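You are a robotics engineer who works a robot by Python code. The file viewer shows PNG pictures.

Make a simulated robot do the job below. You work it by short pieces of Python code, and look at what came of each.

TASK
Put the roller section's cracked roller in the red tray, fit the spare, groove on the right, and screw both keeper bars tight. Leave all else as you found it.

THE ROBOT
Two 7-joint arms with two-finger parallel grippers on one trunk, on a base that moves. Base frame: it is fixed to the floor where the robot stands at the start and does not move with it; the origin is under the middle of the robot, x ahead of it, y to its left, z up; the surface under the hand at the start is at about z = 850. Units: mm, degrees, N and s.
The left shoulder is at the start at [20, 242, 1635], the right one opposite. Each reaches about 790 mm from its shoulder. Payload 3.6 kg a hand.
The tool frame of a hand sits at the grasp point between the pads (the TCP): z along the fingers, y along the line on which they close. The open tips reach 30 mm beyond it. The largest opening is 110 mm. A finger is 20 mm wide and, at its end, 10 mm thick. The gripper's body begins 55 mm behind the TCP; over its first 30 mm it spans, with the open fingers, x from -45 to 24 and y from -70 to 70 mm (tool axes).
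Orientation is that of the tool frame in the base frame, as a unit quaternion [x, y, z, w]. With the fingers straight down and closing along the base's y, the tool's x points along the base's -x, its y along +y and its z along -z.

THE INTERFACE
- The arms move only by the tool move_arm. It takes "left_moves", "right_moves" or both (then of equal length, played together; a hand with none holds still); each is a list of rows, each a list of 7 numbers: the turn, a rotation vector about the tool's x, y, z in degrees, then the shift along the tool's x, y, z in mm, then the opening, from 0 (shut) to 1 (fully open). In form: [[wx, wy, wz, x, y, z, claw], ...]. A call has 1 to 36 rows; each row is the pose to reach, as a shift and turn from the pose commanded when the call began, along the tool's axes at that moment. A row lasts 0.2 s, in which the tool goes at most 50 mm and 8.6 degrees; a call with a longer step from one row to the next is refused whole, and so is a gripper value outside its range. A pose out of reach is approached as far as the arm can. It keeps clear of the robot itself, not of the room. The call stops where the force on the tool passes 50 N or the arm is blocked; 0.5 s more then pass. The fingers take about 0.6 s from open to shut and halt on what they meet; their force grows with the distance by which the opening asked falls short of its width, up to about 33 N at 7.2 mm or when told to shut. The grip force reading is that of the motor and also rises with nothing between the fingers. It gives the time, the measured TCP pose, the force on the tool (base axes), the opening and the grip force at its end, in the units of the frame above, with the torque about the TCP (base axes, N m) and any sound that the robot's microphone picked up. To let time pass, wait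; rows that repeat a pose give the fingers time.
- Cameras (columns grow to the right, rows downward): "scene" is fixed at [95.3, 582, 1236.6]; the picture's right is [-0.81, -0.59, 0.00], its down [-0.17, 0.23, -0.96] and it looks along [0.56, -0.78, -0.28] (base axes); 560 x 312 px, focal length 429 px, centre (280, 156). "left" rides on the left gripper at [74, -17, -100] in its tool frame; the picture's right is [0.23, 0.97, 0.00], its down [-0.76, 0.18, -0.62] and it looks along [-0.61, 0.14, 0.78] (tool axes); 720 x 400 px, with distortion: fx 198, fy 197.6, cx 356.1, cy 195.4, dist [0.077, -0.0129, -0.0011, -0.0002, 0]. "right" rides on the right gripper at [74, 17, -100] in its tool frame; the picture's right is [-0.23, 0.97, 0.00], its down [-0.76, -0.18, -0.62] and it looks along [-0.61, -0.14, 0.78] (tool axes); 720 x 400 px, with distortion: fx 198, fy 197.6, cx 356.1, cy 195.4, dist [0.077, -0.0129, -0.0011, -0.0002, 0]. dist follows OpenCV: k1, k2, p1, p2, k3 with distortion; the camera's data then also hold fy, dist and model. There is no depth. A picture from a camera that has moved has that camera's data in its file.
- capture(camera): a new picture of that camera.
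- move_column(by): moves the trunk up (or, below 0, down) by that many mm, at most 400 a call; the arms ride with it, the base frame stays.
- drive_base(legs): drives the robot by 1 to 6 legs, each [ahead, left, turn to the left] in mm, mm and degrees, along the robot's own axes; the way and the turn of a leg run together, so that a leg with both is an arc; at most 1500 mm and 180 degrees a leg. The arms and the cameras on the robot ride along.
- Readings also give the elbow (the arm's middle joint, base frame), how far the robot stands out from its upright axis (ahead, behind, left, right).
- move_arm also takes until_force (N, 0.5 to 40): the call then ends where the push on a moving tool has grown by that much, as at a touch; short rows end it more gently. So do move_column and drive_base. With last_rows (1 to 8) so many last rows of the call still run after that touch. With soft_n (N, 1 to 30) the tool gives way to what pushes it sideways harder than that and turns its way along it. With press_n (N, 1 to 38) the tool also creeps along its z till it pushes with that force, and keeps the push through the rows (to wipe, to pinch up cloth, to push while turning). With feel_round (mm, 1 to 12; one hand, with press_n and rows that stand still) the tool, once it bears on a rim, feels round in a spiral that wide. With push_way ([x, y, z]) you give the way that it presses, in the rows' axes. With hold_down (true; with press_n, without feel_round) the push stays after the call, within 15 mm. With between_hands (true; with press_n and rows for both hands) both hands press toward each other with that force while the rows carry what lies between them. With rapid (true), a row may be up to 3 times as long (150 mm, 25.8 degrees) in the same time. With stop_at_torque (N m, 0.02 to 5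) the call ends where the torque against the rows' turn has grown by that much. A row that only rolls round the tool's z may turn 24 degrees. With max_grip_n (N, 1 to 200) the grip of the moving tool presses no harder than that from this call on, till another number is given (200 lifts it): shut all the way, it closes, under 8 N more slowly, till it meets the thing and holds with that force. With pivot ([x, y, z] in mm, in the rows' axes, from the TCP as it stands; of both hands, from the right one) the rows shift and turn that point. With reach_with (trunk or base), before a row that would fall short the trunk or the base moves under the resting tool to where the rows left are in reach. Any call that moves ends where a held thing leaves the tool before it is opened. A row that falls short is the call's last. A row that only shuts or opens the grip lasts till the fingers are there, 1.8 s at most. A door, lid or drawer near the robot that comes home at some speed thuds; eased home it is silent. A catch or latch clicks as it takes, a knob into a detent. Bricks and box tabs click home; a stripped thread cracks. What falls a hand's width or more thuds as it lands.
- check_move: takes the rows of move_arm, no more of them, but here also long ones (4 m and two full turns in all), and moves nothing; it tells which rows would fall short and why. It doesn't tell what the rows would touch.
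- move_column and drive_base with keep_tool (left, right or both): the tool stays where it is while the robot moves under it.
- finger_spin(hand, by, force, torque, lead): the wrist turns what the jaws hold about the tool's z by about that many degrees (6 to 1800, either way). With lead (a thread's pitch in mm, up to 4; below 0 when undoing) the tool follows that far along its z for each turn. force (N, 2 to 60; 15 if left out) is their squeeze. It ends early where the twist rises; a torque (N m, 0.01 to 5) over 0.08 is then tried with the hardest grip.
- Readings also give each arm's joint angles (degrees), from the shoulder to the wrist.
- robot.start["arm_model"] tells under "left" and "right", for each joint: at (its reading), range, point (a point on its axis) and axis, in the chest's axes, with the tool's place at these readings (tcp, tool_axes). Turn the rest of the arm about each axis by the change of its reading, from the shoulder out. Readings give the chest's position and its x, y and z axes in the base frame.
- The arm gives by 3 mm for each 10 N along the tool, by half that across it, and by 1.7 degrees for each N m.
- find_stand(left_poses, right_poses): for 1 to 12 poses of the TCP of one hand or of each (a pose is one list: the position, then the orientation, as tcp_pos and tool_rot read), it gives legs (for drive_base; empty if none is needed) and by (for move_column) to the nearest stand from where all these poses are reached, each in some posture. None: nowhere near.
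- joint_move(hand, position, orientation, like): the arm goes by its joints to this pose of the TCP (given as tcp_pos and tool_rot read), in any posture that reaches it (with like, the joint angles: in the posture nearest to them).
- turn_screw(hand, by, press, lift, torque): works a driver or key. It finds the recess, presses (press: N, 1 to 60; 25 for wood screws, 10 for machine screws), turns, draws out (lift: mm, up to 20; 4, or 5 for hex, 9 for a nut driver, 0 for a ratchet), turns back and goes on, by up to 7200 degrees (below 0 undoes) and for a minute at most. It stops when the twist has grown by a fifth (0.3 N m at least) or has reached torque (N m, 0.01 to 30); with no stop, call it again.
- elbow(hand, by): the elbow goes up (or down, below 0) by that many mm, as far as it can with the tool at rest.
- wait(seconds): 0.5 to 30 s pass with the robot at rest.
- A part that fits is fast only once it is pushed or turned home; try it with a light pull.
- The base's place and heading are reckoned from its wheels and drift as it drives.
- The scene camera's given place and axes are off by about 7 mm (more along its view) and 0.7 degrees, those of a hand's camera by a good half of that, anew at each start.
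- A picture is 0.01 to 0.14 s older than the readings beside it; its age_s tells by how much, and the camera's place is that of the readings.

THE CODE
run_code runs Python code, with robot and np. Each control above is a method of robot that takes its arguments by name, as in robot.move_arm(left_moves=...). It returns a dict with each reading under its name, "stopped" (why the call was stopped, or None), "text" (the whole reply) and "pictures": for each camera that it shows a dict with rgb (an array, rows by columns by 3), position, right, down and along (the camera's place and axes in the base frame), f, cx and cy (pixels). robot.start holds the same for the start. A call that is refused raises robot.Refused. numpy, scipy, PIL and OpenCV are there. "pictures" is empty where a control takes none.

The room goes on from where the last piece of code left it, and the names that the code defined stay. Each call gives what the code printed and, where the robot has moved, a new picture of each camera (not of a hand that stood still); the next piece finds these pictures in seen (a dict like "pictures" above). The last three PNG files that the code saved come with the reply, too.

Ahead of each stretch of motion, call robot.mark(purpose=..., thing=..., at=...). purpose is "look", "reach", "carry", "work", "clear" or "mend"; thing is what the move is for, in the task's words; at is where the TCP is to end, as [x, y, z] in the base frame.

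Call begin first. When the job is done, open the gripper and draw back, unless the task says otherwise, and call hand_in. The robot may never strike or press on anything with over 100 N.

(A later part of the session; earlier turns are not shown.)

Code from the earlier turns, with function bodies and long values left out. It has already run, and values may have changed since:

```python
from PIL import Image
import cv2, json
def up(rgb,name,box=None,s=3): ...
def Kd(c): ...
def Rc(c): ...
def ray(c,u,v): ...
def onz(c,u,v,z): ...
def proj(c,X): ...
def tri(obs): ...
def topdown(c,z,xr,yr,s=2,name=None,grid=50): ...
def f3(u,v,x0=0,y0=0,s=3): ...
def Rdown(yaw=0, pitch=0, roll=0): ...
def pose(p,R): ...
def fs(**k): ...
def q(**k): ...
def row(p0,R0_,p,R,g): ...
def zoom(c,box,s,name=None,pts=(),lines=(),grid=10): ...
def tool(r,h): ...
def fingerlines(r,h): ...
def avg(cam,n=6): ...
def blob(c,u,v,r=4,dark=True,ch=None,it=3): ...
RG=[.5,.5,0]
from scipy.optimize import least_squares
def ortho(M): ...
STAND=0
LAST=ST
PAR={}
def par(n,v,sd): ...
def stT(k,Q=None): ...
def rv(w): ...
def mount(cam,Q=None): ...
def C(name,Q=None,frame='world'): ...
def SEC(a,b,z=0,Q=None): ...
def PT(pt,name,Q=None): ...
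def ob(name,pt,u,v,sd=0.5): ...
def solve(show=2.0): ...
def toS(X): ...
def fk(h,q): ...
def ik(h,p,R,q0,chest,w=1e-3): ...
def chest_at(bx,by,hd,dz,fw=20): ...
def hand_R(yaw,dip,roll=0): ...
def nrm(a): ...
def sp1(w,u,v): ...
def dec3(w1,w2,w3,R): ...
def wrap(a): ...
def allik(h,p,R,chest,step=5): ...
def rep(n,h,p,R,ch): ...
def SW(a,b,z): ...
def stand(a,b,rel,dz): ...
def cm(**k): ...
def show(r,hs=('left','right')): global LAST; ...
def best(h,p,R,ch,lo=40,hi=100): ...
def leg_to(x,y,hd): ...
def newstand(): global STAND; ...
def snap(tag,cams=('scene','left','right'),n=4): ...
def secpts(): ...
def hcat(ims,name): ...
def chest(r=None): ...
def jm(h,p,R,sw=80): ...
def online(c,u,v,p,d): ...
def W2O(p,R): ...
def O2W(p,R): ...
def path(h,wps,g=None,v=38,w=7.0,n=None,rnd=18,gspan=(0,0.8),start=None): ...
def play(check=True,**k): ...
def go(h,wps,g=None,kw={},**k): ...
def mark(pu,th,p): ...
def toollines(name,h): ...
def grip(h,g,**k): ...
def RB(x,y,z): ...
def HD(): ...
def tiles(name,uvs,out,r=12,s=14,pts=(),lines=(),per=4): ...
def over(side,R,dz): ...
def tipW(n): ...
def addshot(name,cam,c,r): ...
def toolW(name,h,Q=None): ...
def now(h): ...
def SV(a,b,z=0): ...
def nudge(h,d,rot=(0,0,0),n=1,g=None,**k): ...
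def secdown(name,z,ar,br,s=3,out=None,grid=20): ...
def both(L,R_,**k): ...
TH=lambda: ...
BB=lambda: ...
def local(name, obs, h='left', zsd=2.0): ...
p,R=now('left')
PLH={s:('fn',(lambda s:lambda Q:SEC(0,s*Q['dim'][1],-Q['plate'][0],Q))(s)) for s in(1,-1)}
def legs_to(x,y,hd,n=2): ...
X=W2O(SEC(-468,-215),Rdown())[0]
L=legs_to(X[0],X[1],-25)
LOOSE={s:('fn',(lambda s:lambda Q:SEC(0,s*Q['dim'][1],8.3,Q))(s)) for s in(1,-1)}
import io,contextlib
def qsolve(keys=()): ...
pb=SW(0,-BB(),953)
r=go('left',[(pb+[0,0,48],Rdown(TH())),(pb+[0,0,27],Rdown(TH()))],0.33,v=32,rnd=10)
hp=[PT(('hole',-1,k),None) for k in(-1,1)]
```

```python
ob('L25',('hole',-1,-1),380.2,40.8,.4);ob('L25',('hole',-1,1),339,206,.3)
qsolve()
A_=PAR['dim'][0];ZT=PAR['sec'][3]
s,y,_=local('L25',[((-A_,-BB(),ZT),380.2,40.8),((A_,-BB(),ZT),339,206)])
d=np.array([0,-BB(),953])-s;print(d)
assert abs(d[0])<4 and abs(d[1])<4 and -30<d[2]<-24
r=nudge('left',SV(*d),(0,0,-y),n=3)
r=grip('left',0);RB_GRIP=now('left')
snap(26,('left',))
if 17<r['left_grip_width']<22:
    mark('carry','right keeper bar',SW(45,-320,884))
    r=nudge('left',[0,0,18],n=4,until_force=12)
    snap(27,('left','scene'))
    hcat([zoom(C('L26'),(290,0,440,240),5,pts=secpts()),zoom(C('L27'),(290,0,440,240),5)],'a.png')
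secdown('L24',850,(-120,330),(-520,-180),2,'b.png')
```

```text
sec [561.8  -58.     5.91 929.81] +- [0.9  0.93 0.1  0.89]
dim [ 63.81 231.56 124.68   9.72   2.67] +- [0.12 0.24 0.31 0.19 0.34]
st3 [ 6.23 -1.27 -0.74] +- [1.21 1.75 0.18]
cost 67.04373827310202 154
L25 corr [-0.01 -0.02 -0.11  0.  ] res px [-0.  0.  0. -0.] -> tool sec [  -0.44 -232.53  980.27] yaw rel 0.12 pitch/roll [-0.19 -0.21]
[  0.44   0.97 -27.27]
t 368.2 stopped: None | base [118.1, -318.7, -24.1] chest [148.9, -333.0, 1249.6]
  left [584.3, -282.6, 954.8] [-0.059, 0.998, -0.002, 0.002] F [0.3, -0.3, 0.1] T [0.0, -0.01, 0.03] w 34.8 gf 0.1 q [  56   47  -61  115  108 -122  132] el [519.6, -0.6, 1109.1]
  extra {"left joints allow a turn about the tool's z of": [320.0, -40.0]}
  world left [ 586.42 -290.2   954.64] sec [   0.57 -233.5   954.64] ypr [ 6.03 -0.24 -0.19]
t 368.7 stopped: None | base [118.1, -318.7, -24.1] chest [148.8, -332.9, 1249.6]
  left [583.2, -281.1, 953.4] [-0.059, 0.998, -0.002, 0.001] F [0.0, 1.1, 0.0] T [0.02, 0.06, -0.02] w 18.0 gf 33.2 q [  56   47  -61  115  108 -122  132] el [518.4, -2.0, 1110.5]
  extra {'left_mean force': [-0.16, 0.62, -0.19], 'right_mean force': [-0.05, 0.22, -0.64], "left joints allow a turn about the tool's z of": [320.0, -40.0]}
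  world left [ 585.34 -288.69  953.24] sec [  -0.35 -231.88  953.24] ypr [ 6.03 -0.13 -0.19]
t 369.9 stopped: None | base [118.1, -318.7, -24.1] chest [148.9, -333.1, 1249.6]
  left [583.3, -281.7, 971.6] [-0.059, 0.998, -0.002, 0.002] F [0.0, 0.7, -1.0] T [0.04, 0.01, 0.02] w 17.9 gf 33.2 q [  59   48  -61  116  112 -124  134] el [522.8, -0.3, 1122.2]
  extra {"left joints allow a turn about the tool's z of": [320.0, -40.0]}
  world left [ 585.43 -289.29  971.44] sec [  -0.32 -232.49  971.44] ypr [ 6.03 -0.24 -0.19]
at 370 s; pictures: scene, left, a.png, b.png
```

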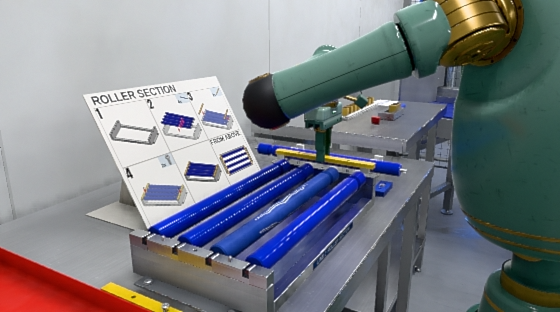

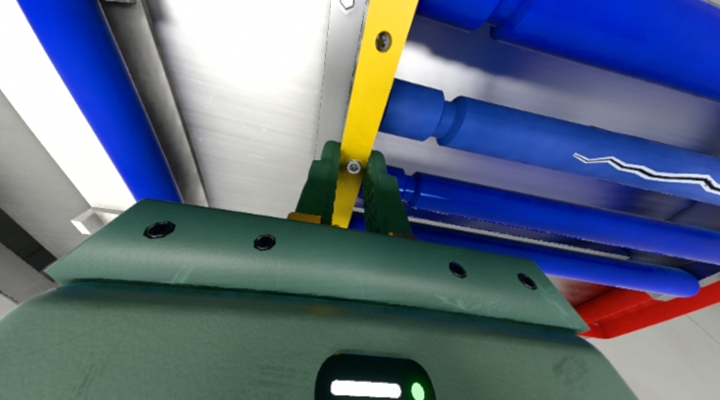

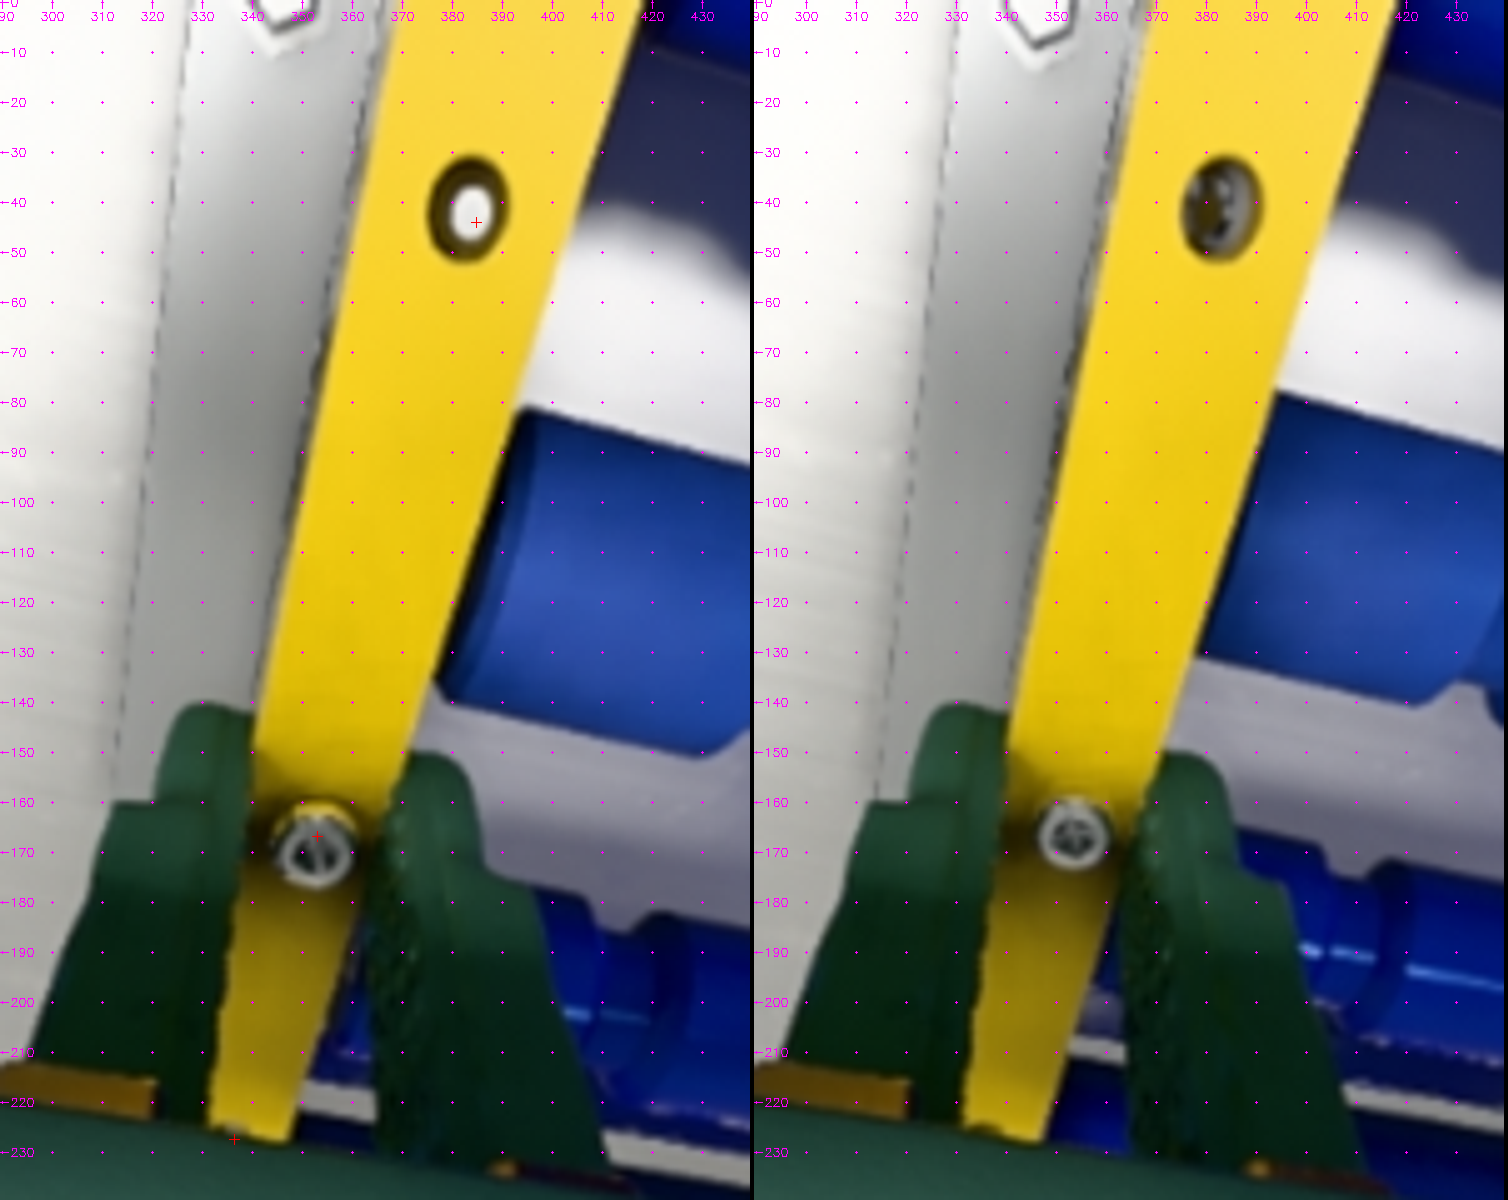

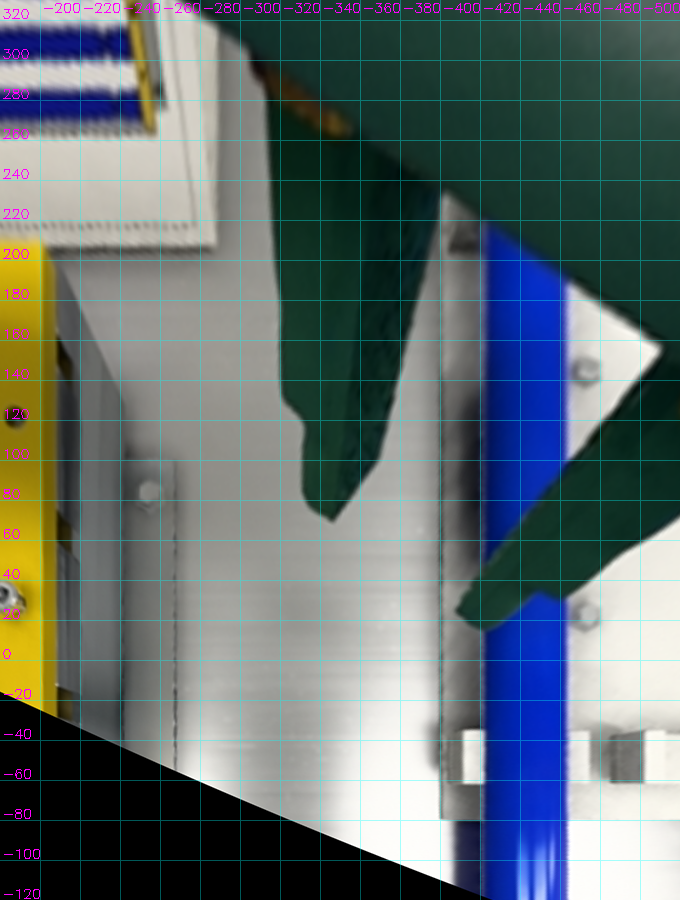

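```python
p,R=now('left');pk=SW(45,-320,883)
r=go('left',[(SW(5,-250,977),R),(SW(45,-320,972),R),(pk+[0,0,12],R)],v=28,rnd=10)
if not r['stopped']:
    r=nudge('left',[0,0,-16],n=8,until_force=3)
    snap(28,('left',))
    zoom(C('L28'),(250,0,480,240),4,'a.png')
# axes of the rollers from silhouette edges
def edgepts(name,p,d,ss,rad=16,ch=(-.5,-.5,1),span=9):
    c=C(name);g=(np.asarray(c['rgb'],np.float32)@np.array(ch,np.float32))/(np.asarray(c['rgb'],np.float32).mean(2)+40);out=[]
    for s in ss:
        X=p+s*d;n=nrm(np.cross(d,X-c['position']))
        for sg in(1,-1):
            t=np.linspace(rad-span,rad+span,73);uv=proj(c,X+sg*t[:,None]*n).astype(np.float32)
            if uv.min()<1 or uv[:,0].max()>g.shape[1]-2 or uv[:,1].max()>g.shape[0]-2: continue
            v=cv2.remap(g,uv[:,0][None],uv[:,1][None],cv2.INTER_LINEAR)[0];hi,lo=np.median(v[:20]),np.median(v[-15:])
            if hi<0.35 or lo>0.25: continue
            i=np.argmax(v<(hi+lo)/2);out.append((c,*uv[i],sg))
    return out
def fitcyl(E,p,d):
    e1=nrm(np.cross([0,0,1.],d));e2=np.cross(d,e1);rs=[(ray(c,u,v),sg) for c,u,v,sg in E]
    def f(x):
        P_=p+x[0]*e1+x[1]*e2;D=nrm(d+x[2]*e1/200+x[3]*e2/200)
        return np.array([sg*((o-P_)@nrm(np.cross(D,r)))-x[4] for (o,r),sg in rs]+[x[3]/1.,x[1]/20])
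    s=least_squares(f,[0,0,0,0,16],loss='cauchy',f_scale=.7);x=s.x
    print('n',len(E),'fit',x,'mad',np.median(abs(s.fun)));return p+x[0]*e1+x[1]*e2,nrm(d+x[2]*e1/200+x[3]*e2/200),x[4]
p0,d0=SW(-32,0,913),SV(0,1)
E=sum([edgepts(n,p0,d0,np.arange(-165,211,15)) for n in('L1','R6','L19','L23','L25','R17','R18')],[])
a=fitcyl(E,p0,d0);print('cracked',toS(a[0]))
p0,d0=SW(80,-433,878),SV(1,0)
E=sum([edgepts(n,p0,d0,np.r_[-210:-150:12,-105:110:12]) for n in('R6','R16','R17','R18','L24','L25','L27','S0')],[])
SP=fitcyl(E,p0,d0);print('spare',toS(SP[0]),np.degrees(np.arctan2(SP[1][1],SP[1][0])))
```

```text
t 371.9 stopped: None | base [118.1, -318.7, -24.1] chest [148.7, -333.0, 1250.1]
  left [637.5, -365.5, 894.6] [-0.059, 0.998, -0.002, 0.002] F [0.5, -0.1, -1.2] T [0.0, 0.0, 0.01] w 17.9 gf 32.9 q [  56   28  -60   87   94 -116  118] el [525.0, -98.6, 1075.0]
  extra {"left joints allow a turn about the tool's z of": [290.0, -50.0]}
  world left [ 638.55 -373.78  894.44] sec [  43.8  -322.01  894.44] ypr [ 6.03 -0.24 -0.19]
t 374.0 stopped: stopped in row 8 (left hand): the force on the tool changed by as much as was asked; the commanded pose now lies on the row's line, as far along as the tool got | base [118.1, -318.7, -24.1] chest [148.8, -333.0, 1249.9]
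  left [637.7, -362.3, 882.1] [-0.059, 0.998, -0.002, 0.001] F [-1.3, 0.8, -1.2] T [0.0, -0.03, -0.01] w 17.9 gf 32.9 q [  54   28  -59   86   92 -116  116] el [517.4, -93.4, 1068.7]
  extra {"left joints allow a turn about the tool's z of": [280.0, -50.0], 'stopped in row 8 (left hand)': "the force on the tool changed by as much as was asked; the commanded pose now lies on the row's line, as far along as the tool got"}
  world left [ 638.79 -370.58  881.94] sec [  44.37 -318.85  881.94] ypr [ 6.03 -0.13 -0.19]
n 149 fit [-0.22  0.51 -0.    0.15 16.81] mad 0.3186876855713159
cracked [-31.78   0.   913.51]
n 273 fit [ 4.36  2.21  0.02 -0.38 15.6 ] mad 0.3316010959940332
spare [  80.   -428.64  880.21] 5.921418263796059
at 374 s; pictures: scene, left, a.png
```

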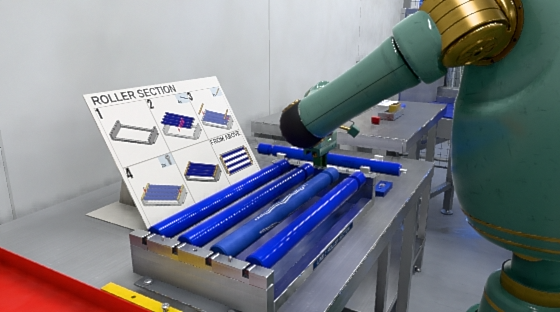

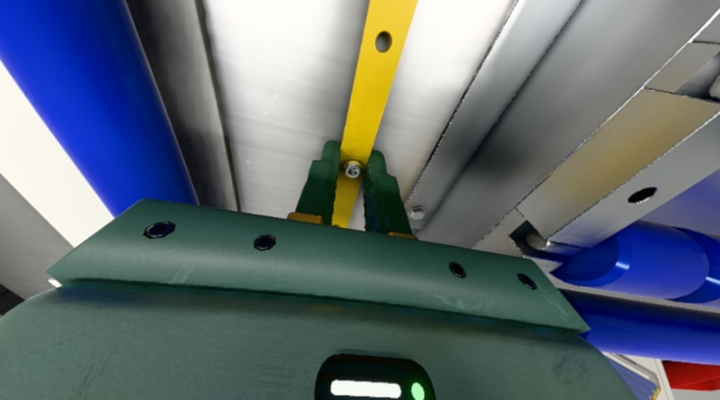

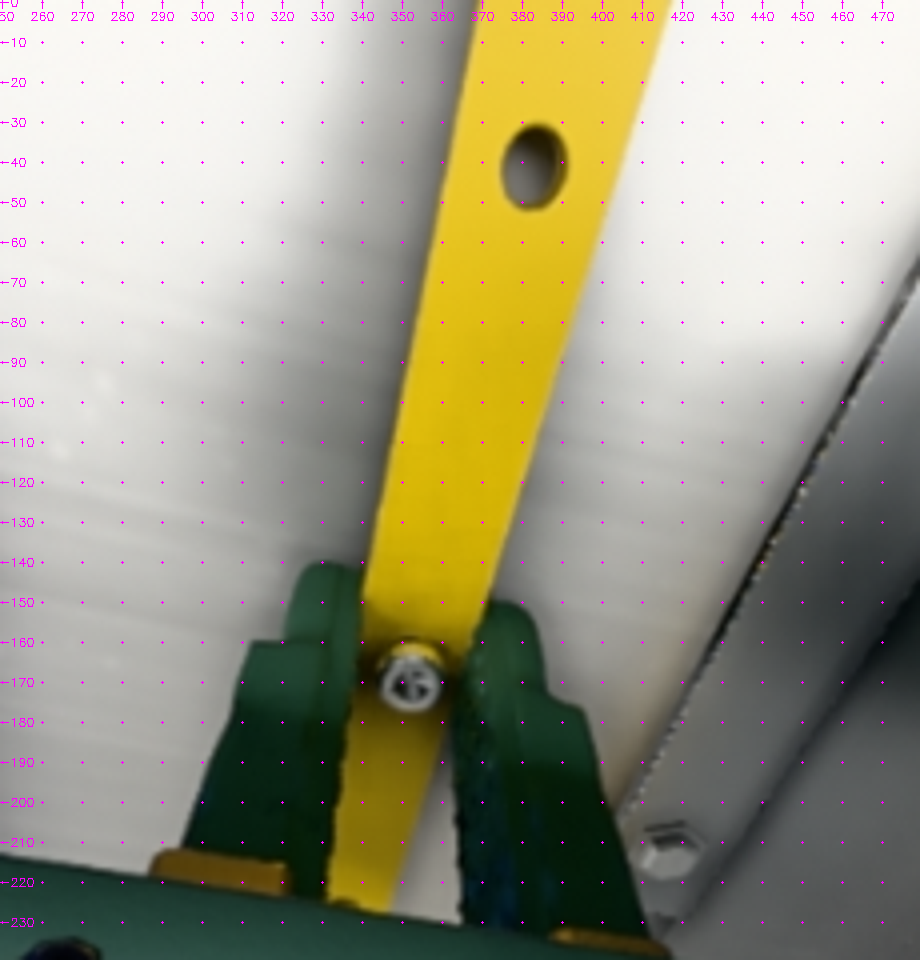

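```python
p,R=now('left');RPARK=(p.copy(),R)
mark('clear','right keeper bar',p+[0,0,100])
r=grip('left',0.3)
pc=SW(-31.8,0,930.5);Rr_=Rdown(TH()-90)
mark('reach','cracked roller',pc)
r=go('left',[(p+[0,0,115],R),(SW(-31.8,0,985),Rr_),(SW(-31.8,0,972),Rr_)],0.43,w=8,rnd=14,gspan=(0.2,0.8))
snap(29,('left','scene'))
def rolllines(a,z=913.5,r=16.5): return [[SW(a,-219,z+r),SW(a,219,z+r)]]
def slotlines(side,a=-31.9,w=5.2): return [[SW(a+k*w,side*(BB()-10),ZT-10),SW(a+k*w,side*(BB()+10),ZT-10)] for k in(1,-1)]
zoom(C('L29'),(200,0,520,250),4,'a.png',lines=toollines('L29','left')+[[SW(-31.8,-219,913.5),SW(-31.8,219,913.5)]])
p0,d0=SW(-32,0,913.5),SV(0,1)
E=edgepts('L29',p0,d0,np.arange(-100,120,6));a=fitcyl(E,p0,d0);print(toS(a[0]),toS(toolW('L29','left')[0]))
```

```text
t 374.6 stopped: None | base [118.1, -318.7, -24.1] chest [148.8, -333.0, 1249.9]
  left [637.5, -363.0, 881.8] [-0.059, 0.998, -0.001, 0.001] F [0.1, 0.3, 0.7] T [0.02, -0.02, 0.02] w 32.8 gf 0.1 q [  54   27  -59   86   92 -116  116] el [520.3, -97.1, 1067.9]
  extra {'left_mean force': [-0.14, -0.35, -0.15], 'right_mean force': [-0.06, 0.11, -0.98], "left joints allow a turn about the tool's z of": [280.0, -50.0]}
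  world left [ 638.58 -371.28  881.64] sec [  44.09 -319.52  881.64] ypr [ 6.03 -0.14 -0.07]
t 378.2 stopped: None | base [118.1, -318.7, -24.1] chest [149.0, -332.8, 1249.7]
  left [526.4, -54.2, 973.1] [0.665, 0.747, -0.002, 0.0] F [-0.2, -0.6, 0.1] T [0.02, 0.03, -0.01] w 48.0 gf 0.1 q [ 17 105 -40 135 100 -70   1] el [396.2, 157.3, 1310.9]
  extra {"left joints allow a turn about the tool's z of": [170.0, -170.0]}
  world left [531.47 -61.07 972.94] sec [-30.48   0.07 972.94] ypr [-84.09  -0.1   -0.14]
n 60 fit [ 12.03 152.52  -1.72   0.     0.03] mad 0.0008976248325419794
[ -44.03   -0.   1066.02] [-30.72  -0.06 973.57]
at 378 s; pictures: scene, left, a.png
```

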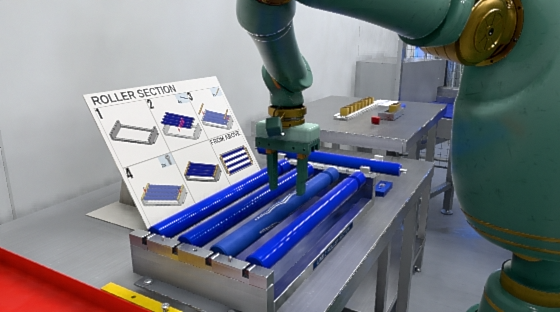

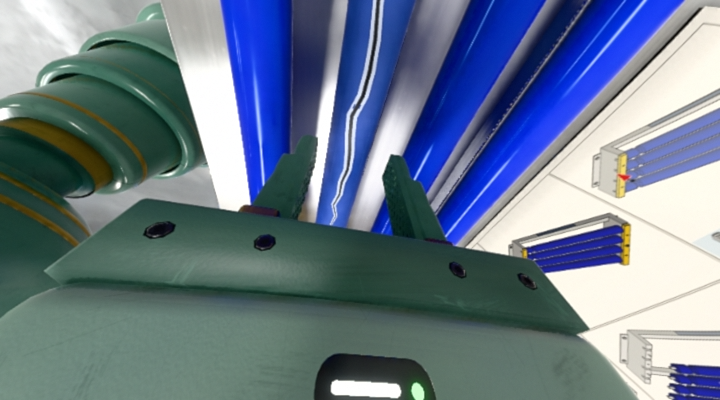

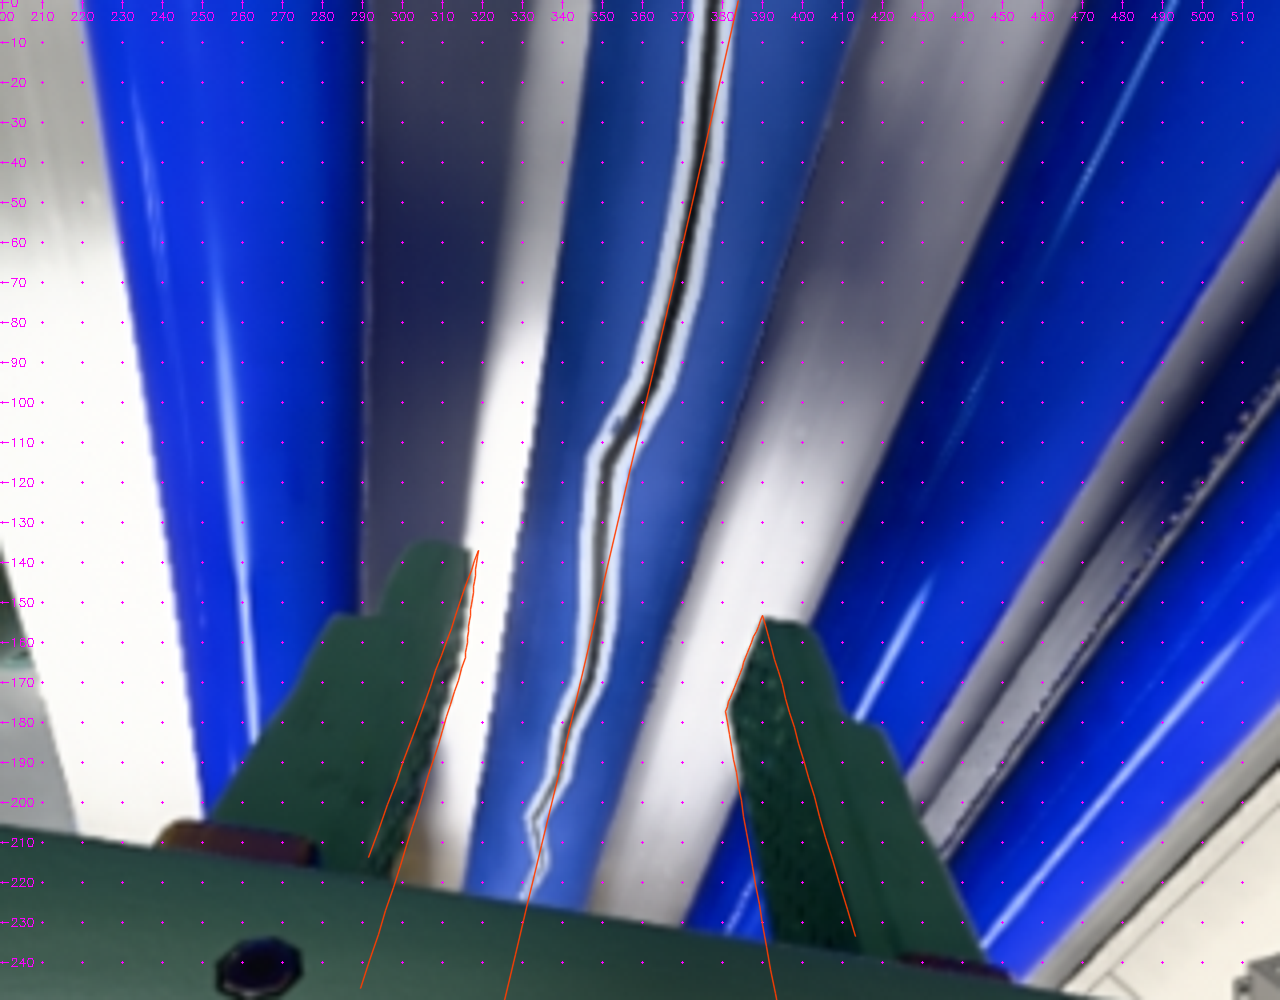

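```python
def fitcyl1(E,p,d):
    e1=nrm(np.cross([0,0,1.],d));rs=[(ray(c,u,v),sg) for c,u,v,sg in E]
    def f(x):
        P_=p+x[0]*e1;D=nrm(d+np.radians(x[1])*e1)
        return np.array([sg*((o-P_)@nrm(np.cross(D,r)))-x[2] for (o,r),sg in rs])
    s=least_squares(f,[0,0,16],loss='cauchy',f_scale=.4);x=s.x
    print('n',len(E),'shift,yaw,r',x,'mad',np.median(abs(s.fun)).round(2),'sec',toS(p+x[0]*e1));return p+x[0]*e1,x[1]
for a in(-95.7,31.9,-31.9):
    pp,yy=fitcyl1(edgepts('L29',SW(a,0,913.5),d0,np.arange(-100,120,6)),SW(a,0,913.5),d0)
pt_,Rt_=toolW('L29','left');d=pp+[0,0,17]-pt_;print(d)
assert np.abs(d[:2]).max()<4
r=nudge('left',d,n=4)
r=grip('left',0);SLOT=now('left')
snap(30,('left','scene'))
if 28<r['left_grip_width']<36:
    mark('carry','cracked roller',SW(87,397,888))
    r=nudge('left',[0,0,24],n=5,until_force=14)
    snap(31,('left','scene'))
    Image.fromarray(np.vstack([zoom(C(n),(180,140,400,290),5) for n in('S30','S31')])).save('a.png')
```

```text
n 24 shift,yaw,r [ 0.38  7.6  12.69] mad 1.97 sec [-96.08  -0.   913.5 ]
n 33 shift,yaw,r [ 0.82  0.25 16.61] mad 0.07 sec [ 31.08  -0.   913.5 ]
n 60 shift,yaw,r [ 0.91 -0.21 16.94] mad 0.29 sec [-32.81  -0.   913.5 ]
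[ -2.09  -0.15 -43.07]
t 379.5 stopped: None | base [118.1, -318.7, -24.1] chest [148.7, -332.8, 1249.8]
  left [523.5, -55.2, 929.1] [0.664, 0.747, -0.002, 0.0] F [0.3, -0.6, 0.5] T [0.0, 0.01, 0.05] w 48.0 gf 0.1 q [ 13  98 -42 132  91 -70   3] el [404.3, 162.4, 1276.6]
  extra {"left joints allow a turn about the tool's z of": [170.0, -160.0]}
  world left [528.56 -62.04 928.94] sec [-33.48  -0.59 928.94] ypr [-84.    -0.1   -0.14]
t 380.0 stopped: None | base [118.1, -318.7, -24.1] chest [148.7, -332.8, 1249.8]
  left [523.9, -54.2, 929.6] [0.664, 0.747, -0.001, 0.0] F [1.5, 0.7, 0.8] T [-0.04, 0.01, 0.01] w 34.2 gf 33.2 q [ 13  98 -42 132  91 -70   3] el [404.8, 159.6, 1273.2]
  extra {'left_mean force': [0.9, 0.71, 0.84], 'right_mean force': [-0.15, 0.02, -0.37], "left joints allow a turn about the tool's z of": [170.0, -160.0]}
  world left [528.97 -61.04 929.44] sec [-32.96   0.36 929.44] ypr [-84.    -0.03  -0.06]
t 381.4 stopped: None | base [118.1, -318.7, -24.1] chest [148.8, -332.8, 1249.8]
  left [523.9, -55.0, 953.8] [0.664, 0.747, -0.002, -0.001] F [-0.2, -0.8, -2.7] T [0.02, -0.02, -0.02] w 34.1 gf 33.0 q [ 15 102 -41 134  96 -70   2] el [398.8, 160.9, 1298.0]
  extra {"left joints allow a turn about the tool's z of": [170.0, -170.0]}
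  world left [528.96 -61.84 953.64] sec [-33.06  -0.44 953.64] ypr [-84.    -0.02  -0.22]
at 381 s; pictures: scene, left, a.png
```

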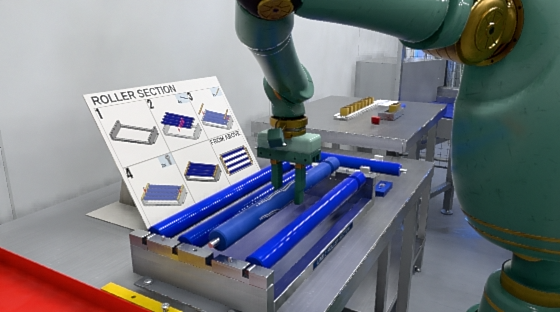

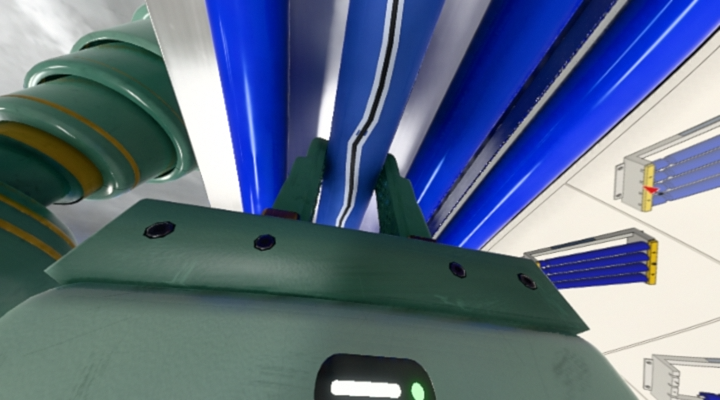

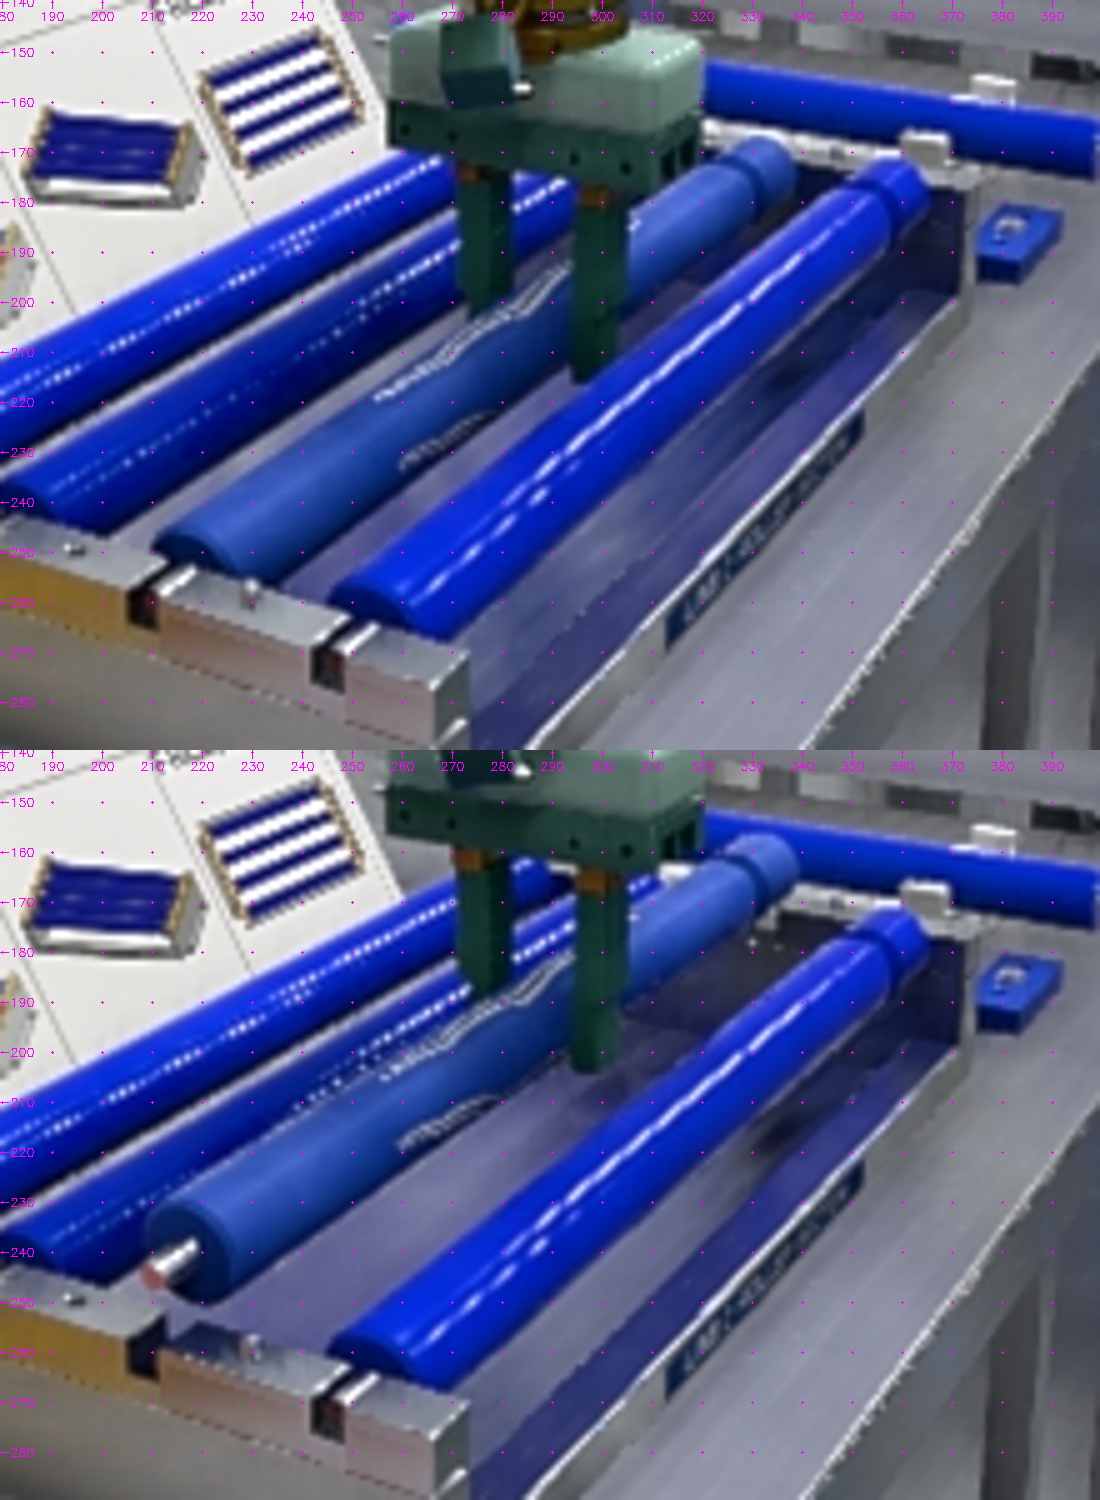

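```python
hcat([secdown('R10',853,(-220,400),(300,500),1.6),secdown('R10',880,(-220,400),(300,500),1.6),secdown('L0',853,(-220,400),(300,500),1.6),secdown('L5',853,(-220,400),(300,500),1.6),secdown('L5',880,(-220,400),(300,500),1.6)],'a.png')
p,R=now('left')
for roll in(0,6,10):
    Rt=Rdown(TH(),0,roll);ax=SW(87,397,871);ptr=ax-Rt.apply([0,0,16])
    rep('tray','left',*W2O(ptr,Rt),chest())
    rows=path('left',[(SW(-32,0,995),R),(SW(-10,300,1000),Rdown(TH()-45)),(ptr+[0,0,100],Rt),(ptr,Rt)],w=7,rnd=14);print(len(rows));cm(left_moves=rows)
```

```text
tray           D=603 
20
every row is in reach
tray           D=588 | -1 sw[-60,150] best -60 mg 34 [ 49  52 100  36 -26 -95 -33] el[ 475   75 1122] | +1 sw[-60,150] best -60 mg 34 [ 49  52 100  36  97  95  90] el[ 475   75 1122] 
20
every row is in reach
tray           D=579 | -1 sw[-60,135] best -60 mg 42 [ 51  47  98  44 -28 -92 -36] el[ 485   55 1110] | +1 sw[-60,135] best -60 mg 42 [51 47 98 44 97 92 89] el[ 485   55 1110] 
20
every row is in reach
at 381 s; pictures: scene, a.png
```

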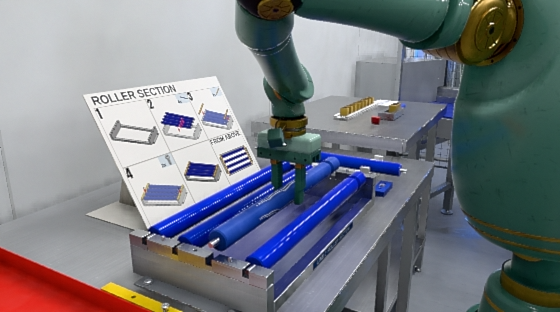

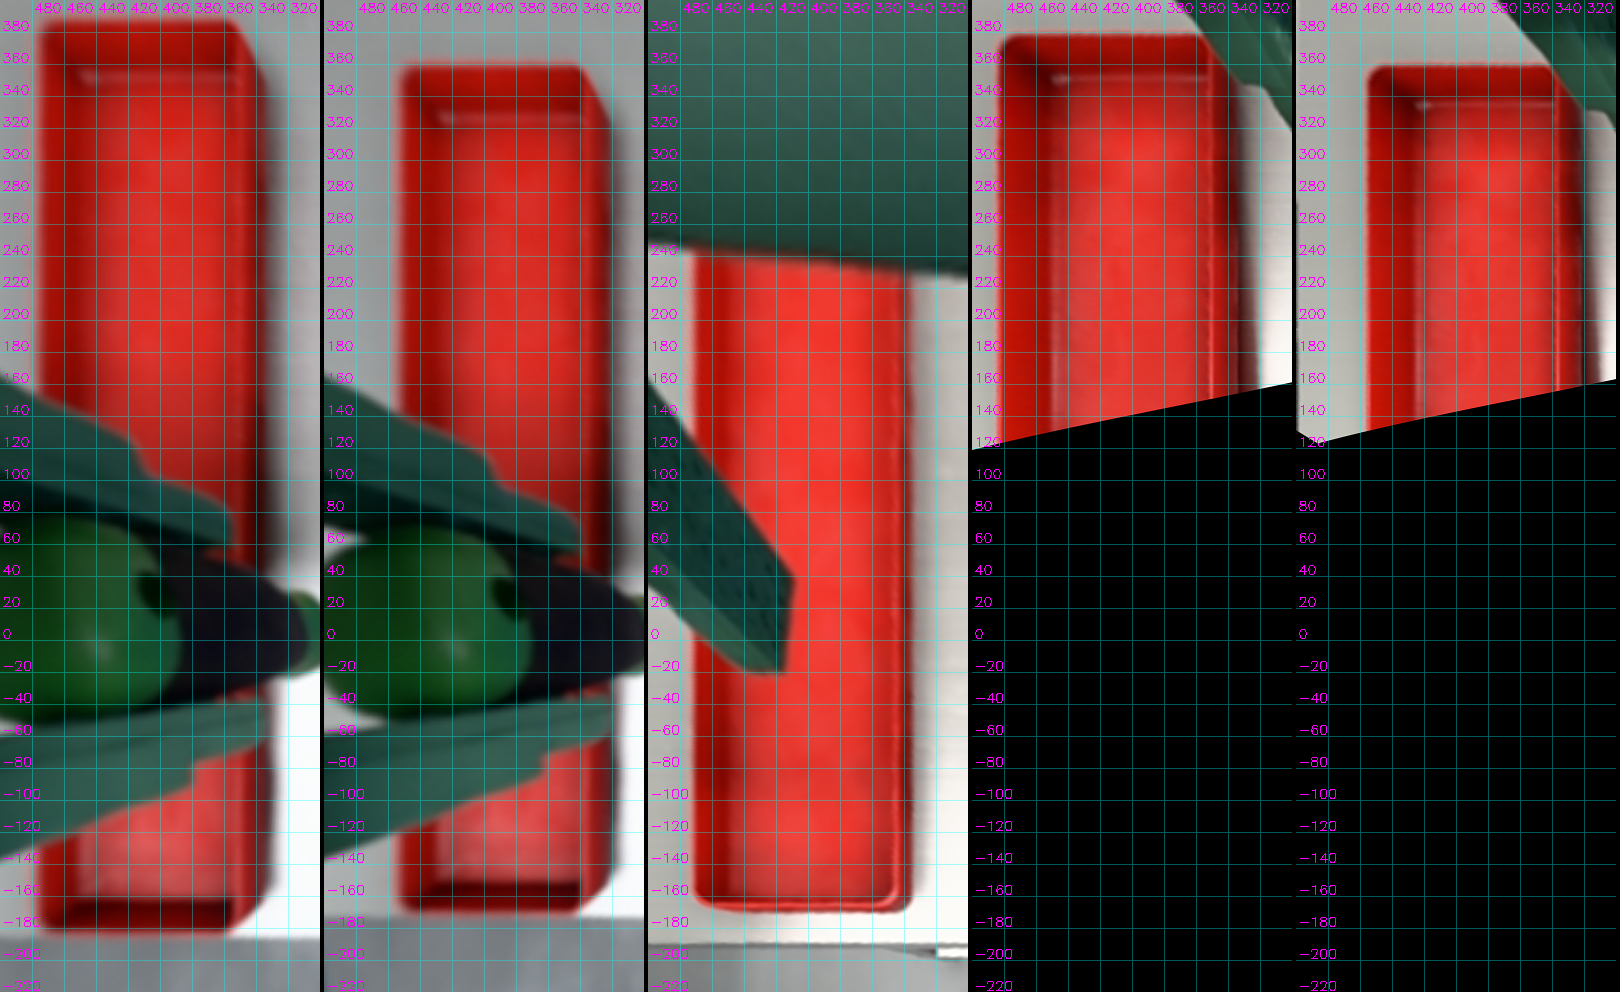

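```python
p,R=now('left');Rt=Rdown(TH(),0,4);ptr=SW(93,395,870.5)-Rt.apply([0,0,16])
mark('carry','cracked roller',ptr)
r=go('left',[(SW(-32,0,995),R),(SW(-10,300,1000),Rdown(TH()-45)),(ptr+[0,0,105],Rt),(ptr+[0,0,42],Rt)],w=7,rnd=14)
snap(32,('left','scene'))
TR=[[SW(-170,338,880),SW(360,338,880),SW(360,453,880),SW(-170,453,880),SW(-170,338,880)]]
zoom(C('L32'),(0,0,720,260),2,'a.png',lines=TR+slotlines(1)+slotlines(1,31.9),pts=[PT(PLH[1],None)],grid=20)
```

```text
t 385.6 stopped: None | base [118.1, -318.7, -24.1] chest [147.9, -331.3, 1248.9]
  left [603.2, 353.3, 927.1] [-0.057, 0.998, 0.036, -0.002] F [-0.3, 0.1, -3.0] T [0.01, 0.0, -0.03] w 34.1 gf 32.9 q [ 26  90 -66  39 146 -72  -9] el [407.0, 160.8, 1229.6]
  extra {"left joints allow a turn about the tool's z of": [160.0, -180.0]}
  world left [613.52 345.4  926.94] sec [ 93.02 395.93 926.94] ypr [ 5.8  -0.04  4.18]
at 386 s; pictures: scene, left, a.png
```

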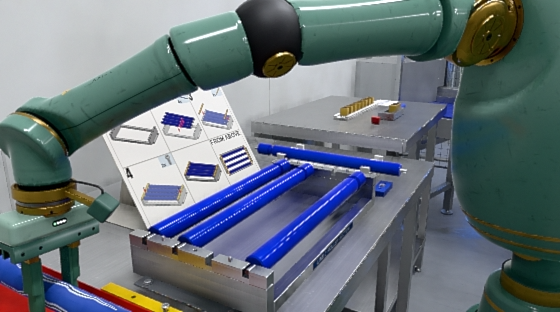

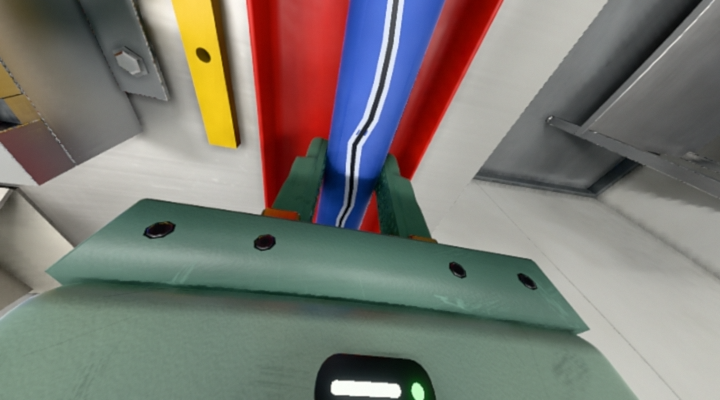

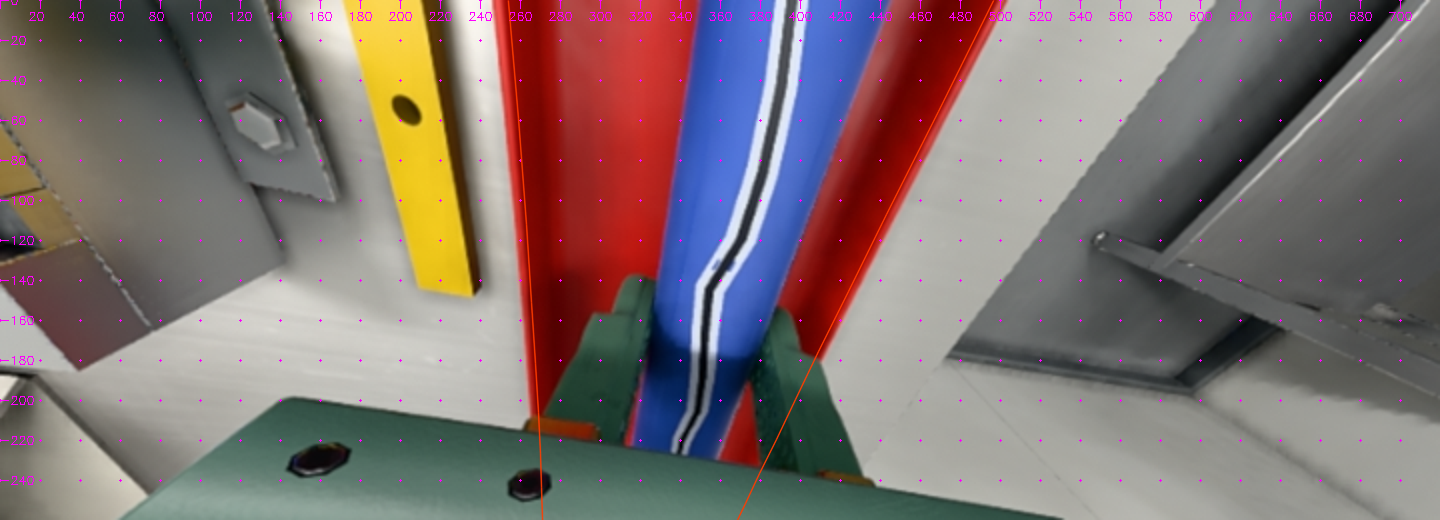

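```python
h1=toS(onz(C('L32'),*blob(C('L32'),203,55,11,True,RG),859.5));h0=toS(onz(C('L23'),*blob(C('L23'),342.2,155.8,5,True,RG),859.5));print(h0,h1)
assert np.abs(h1-h0).max()<6
par('p_lpark',SW(*h0),5);ob('L23',('free','lpark'),*blob(C('L23'),342.2,155.8,5,True,RG),.3);ob('L32',('free','lpark'),*blob(C('L32'),203,55,11,True,RG),.5)
r=nudge('left',[0,0,-45],n=10,until_force=4)
z=now('left')[0][2]
if z<891:
    mark('clear','cracked roller',now('left')[0]+[0,0,100])
    r=grip('left',0.44)
qsolve()
# lengthwise place of the spare from earlier pictures
ends=[SW(80+s,-428.6,880.2) for s in(-236,-219,219,236)]
def circ(c,d,r=17):
    e1=nrm(np.cross([0,0,1.],d));return [c+r*(np.cos(t)*e1+np.sin(t)*np.array([0,0,1.])) for t in np.linspace(0,2*np.pi,17)]
LN=[circ(ends[1],SV(1,0)),circ(ends[2],SV(1,0))]
a=[tiles(n,proj(C(n),ends[i]),None,r=16,s=12,pts=ends,lines=LN,per=1) for n,i in(('S0',1),('S0',2),('R0',1),('R2',1),('R16',2),('R18',1),('R24',1),('R6',2))]
Image.fromarray(np.vstack([np.hstack(a[:4]),np.hstack(a[4:])])).save('a.png')
```

```text
[ 63.38 298.95 859.5 ] [ 63.01 301.21 859.5 ]
t 388.4 stopped: stopped in row 10 (left hand): the force on the tool changed by as much as was asked; the commanded pose now lies on the row's line, as far along as the tool got | base [118.1, -318.7, -24.1] chest [147.7, -331.6, 1248.9]
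  left [603.6, 351.3, 885.7] [-0.056, 0.998, 0.037, -0.001] F [-0.6, 0.9, -1.1] T [-0.01, -0.06, 0.0] w 34.1 gf 33.2 q [ 26  83 -66  30 144 -71 -12] el [418.3, 148.7, 1192.0]
  extra {"left joints allow a turn about the tool's z of": [160.0, -180.0], 'stopped in row 10 (left hand)': "the force on the tool changed by as much as was asked; the commanded pose now lies on the row's line, as far along as the tool got"}
  world left [613.9  343.4  885.54] sec [ 93.18 393.89 885.54] ypr [ 5.68 -0.15  4.29]
t 389.1 stopped: None | base [118.1, -318.7, -24.1] chest [147.4, -331.7, 1248.9]
  left [604.2, 351.6, 886.3] [-0.055, 0.998, 0.036, -0.002] F [-0.7, -0.3, 1.3] T [-0.03, 0.05, -0.04] w 48.0 gf 0.0 q [ 26  83 -65  30 144 -72 -12] el [417.9, 147.5, 1190.1]
  extra {'left_mean force': [0.26, 0.47, 0.88], 'right_mean force': [0.0, 0.13, -0.9], "left joints allow a turn about the tool's z of": [160.0, -180.0]}
  world left [614.5  343.69 886.14] sec [ 93.81 394.12 886.14] ypr [ 5.57 -0.03  4.18]
sec [561.84 -57.98   5.94 929.85] +- [0.89 0.91 0.09 0.88]
dim [ 63.83 231.62 124.71   9.72   2.68] +- [0.12 0.23 0.3  0.19 0.34]
st3 [ 6.84 -0.79 -0.81] +- [0.78 1.43 0.13]
cost 67.58476128789769 156
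at 389 s; pictures: scene, left, a.png
```

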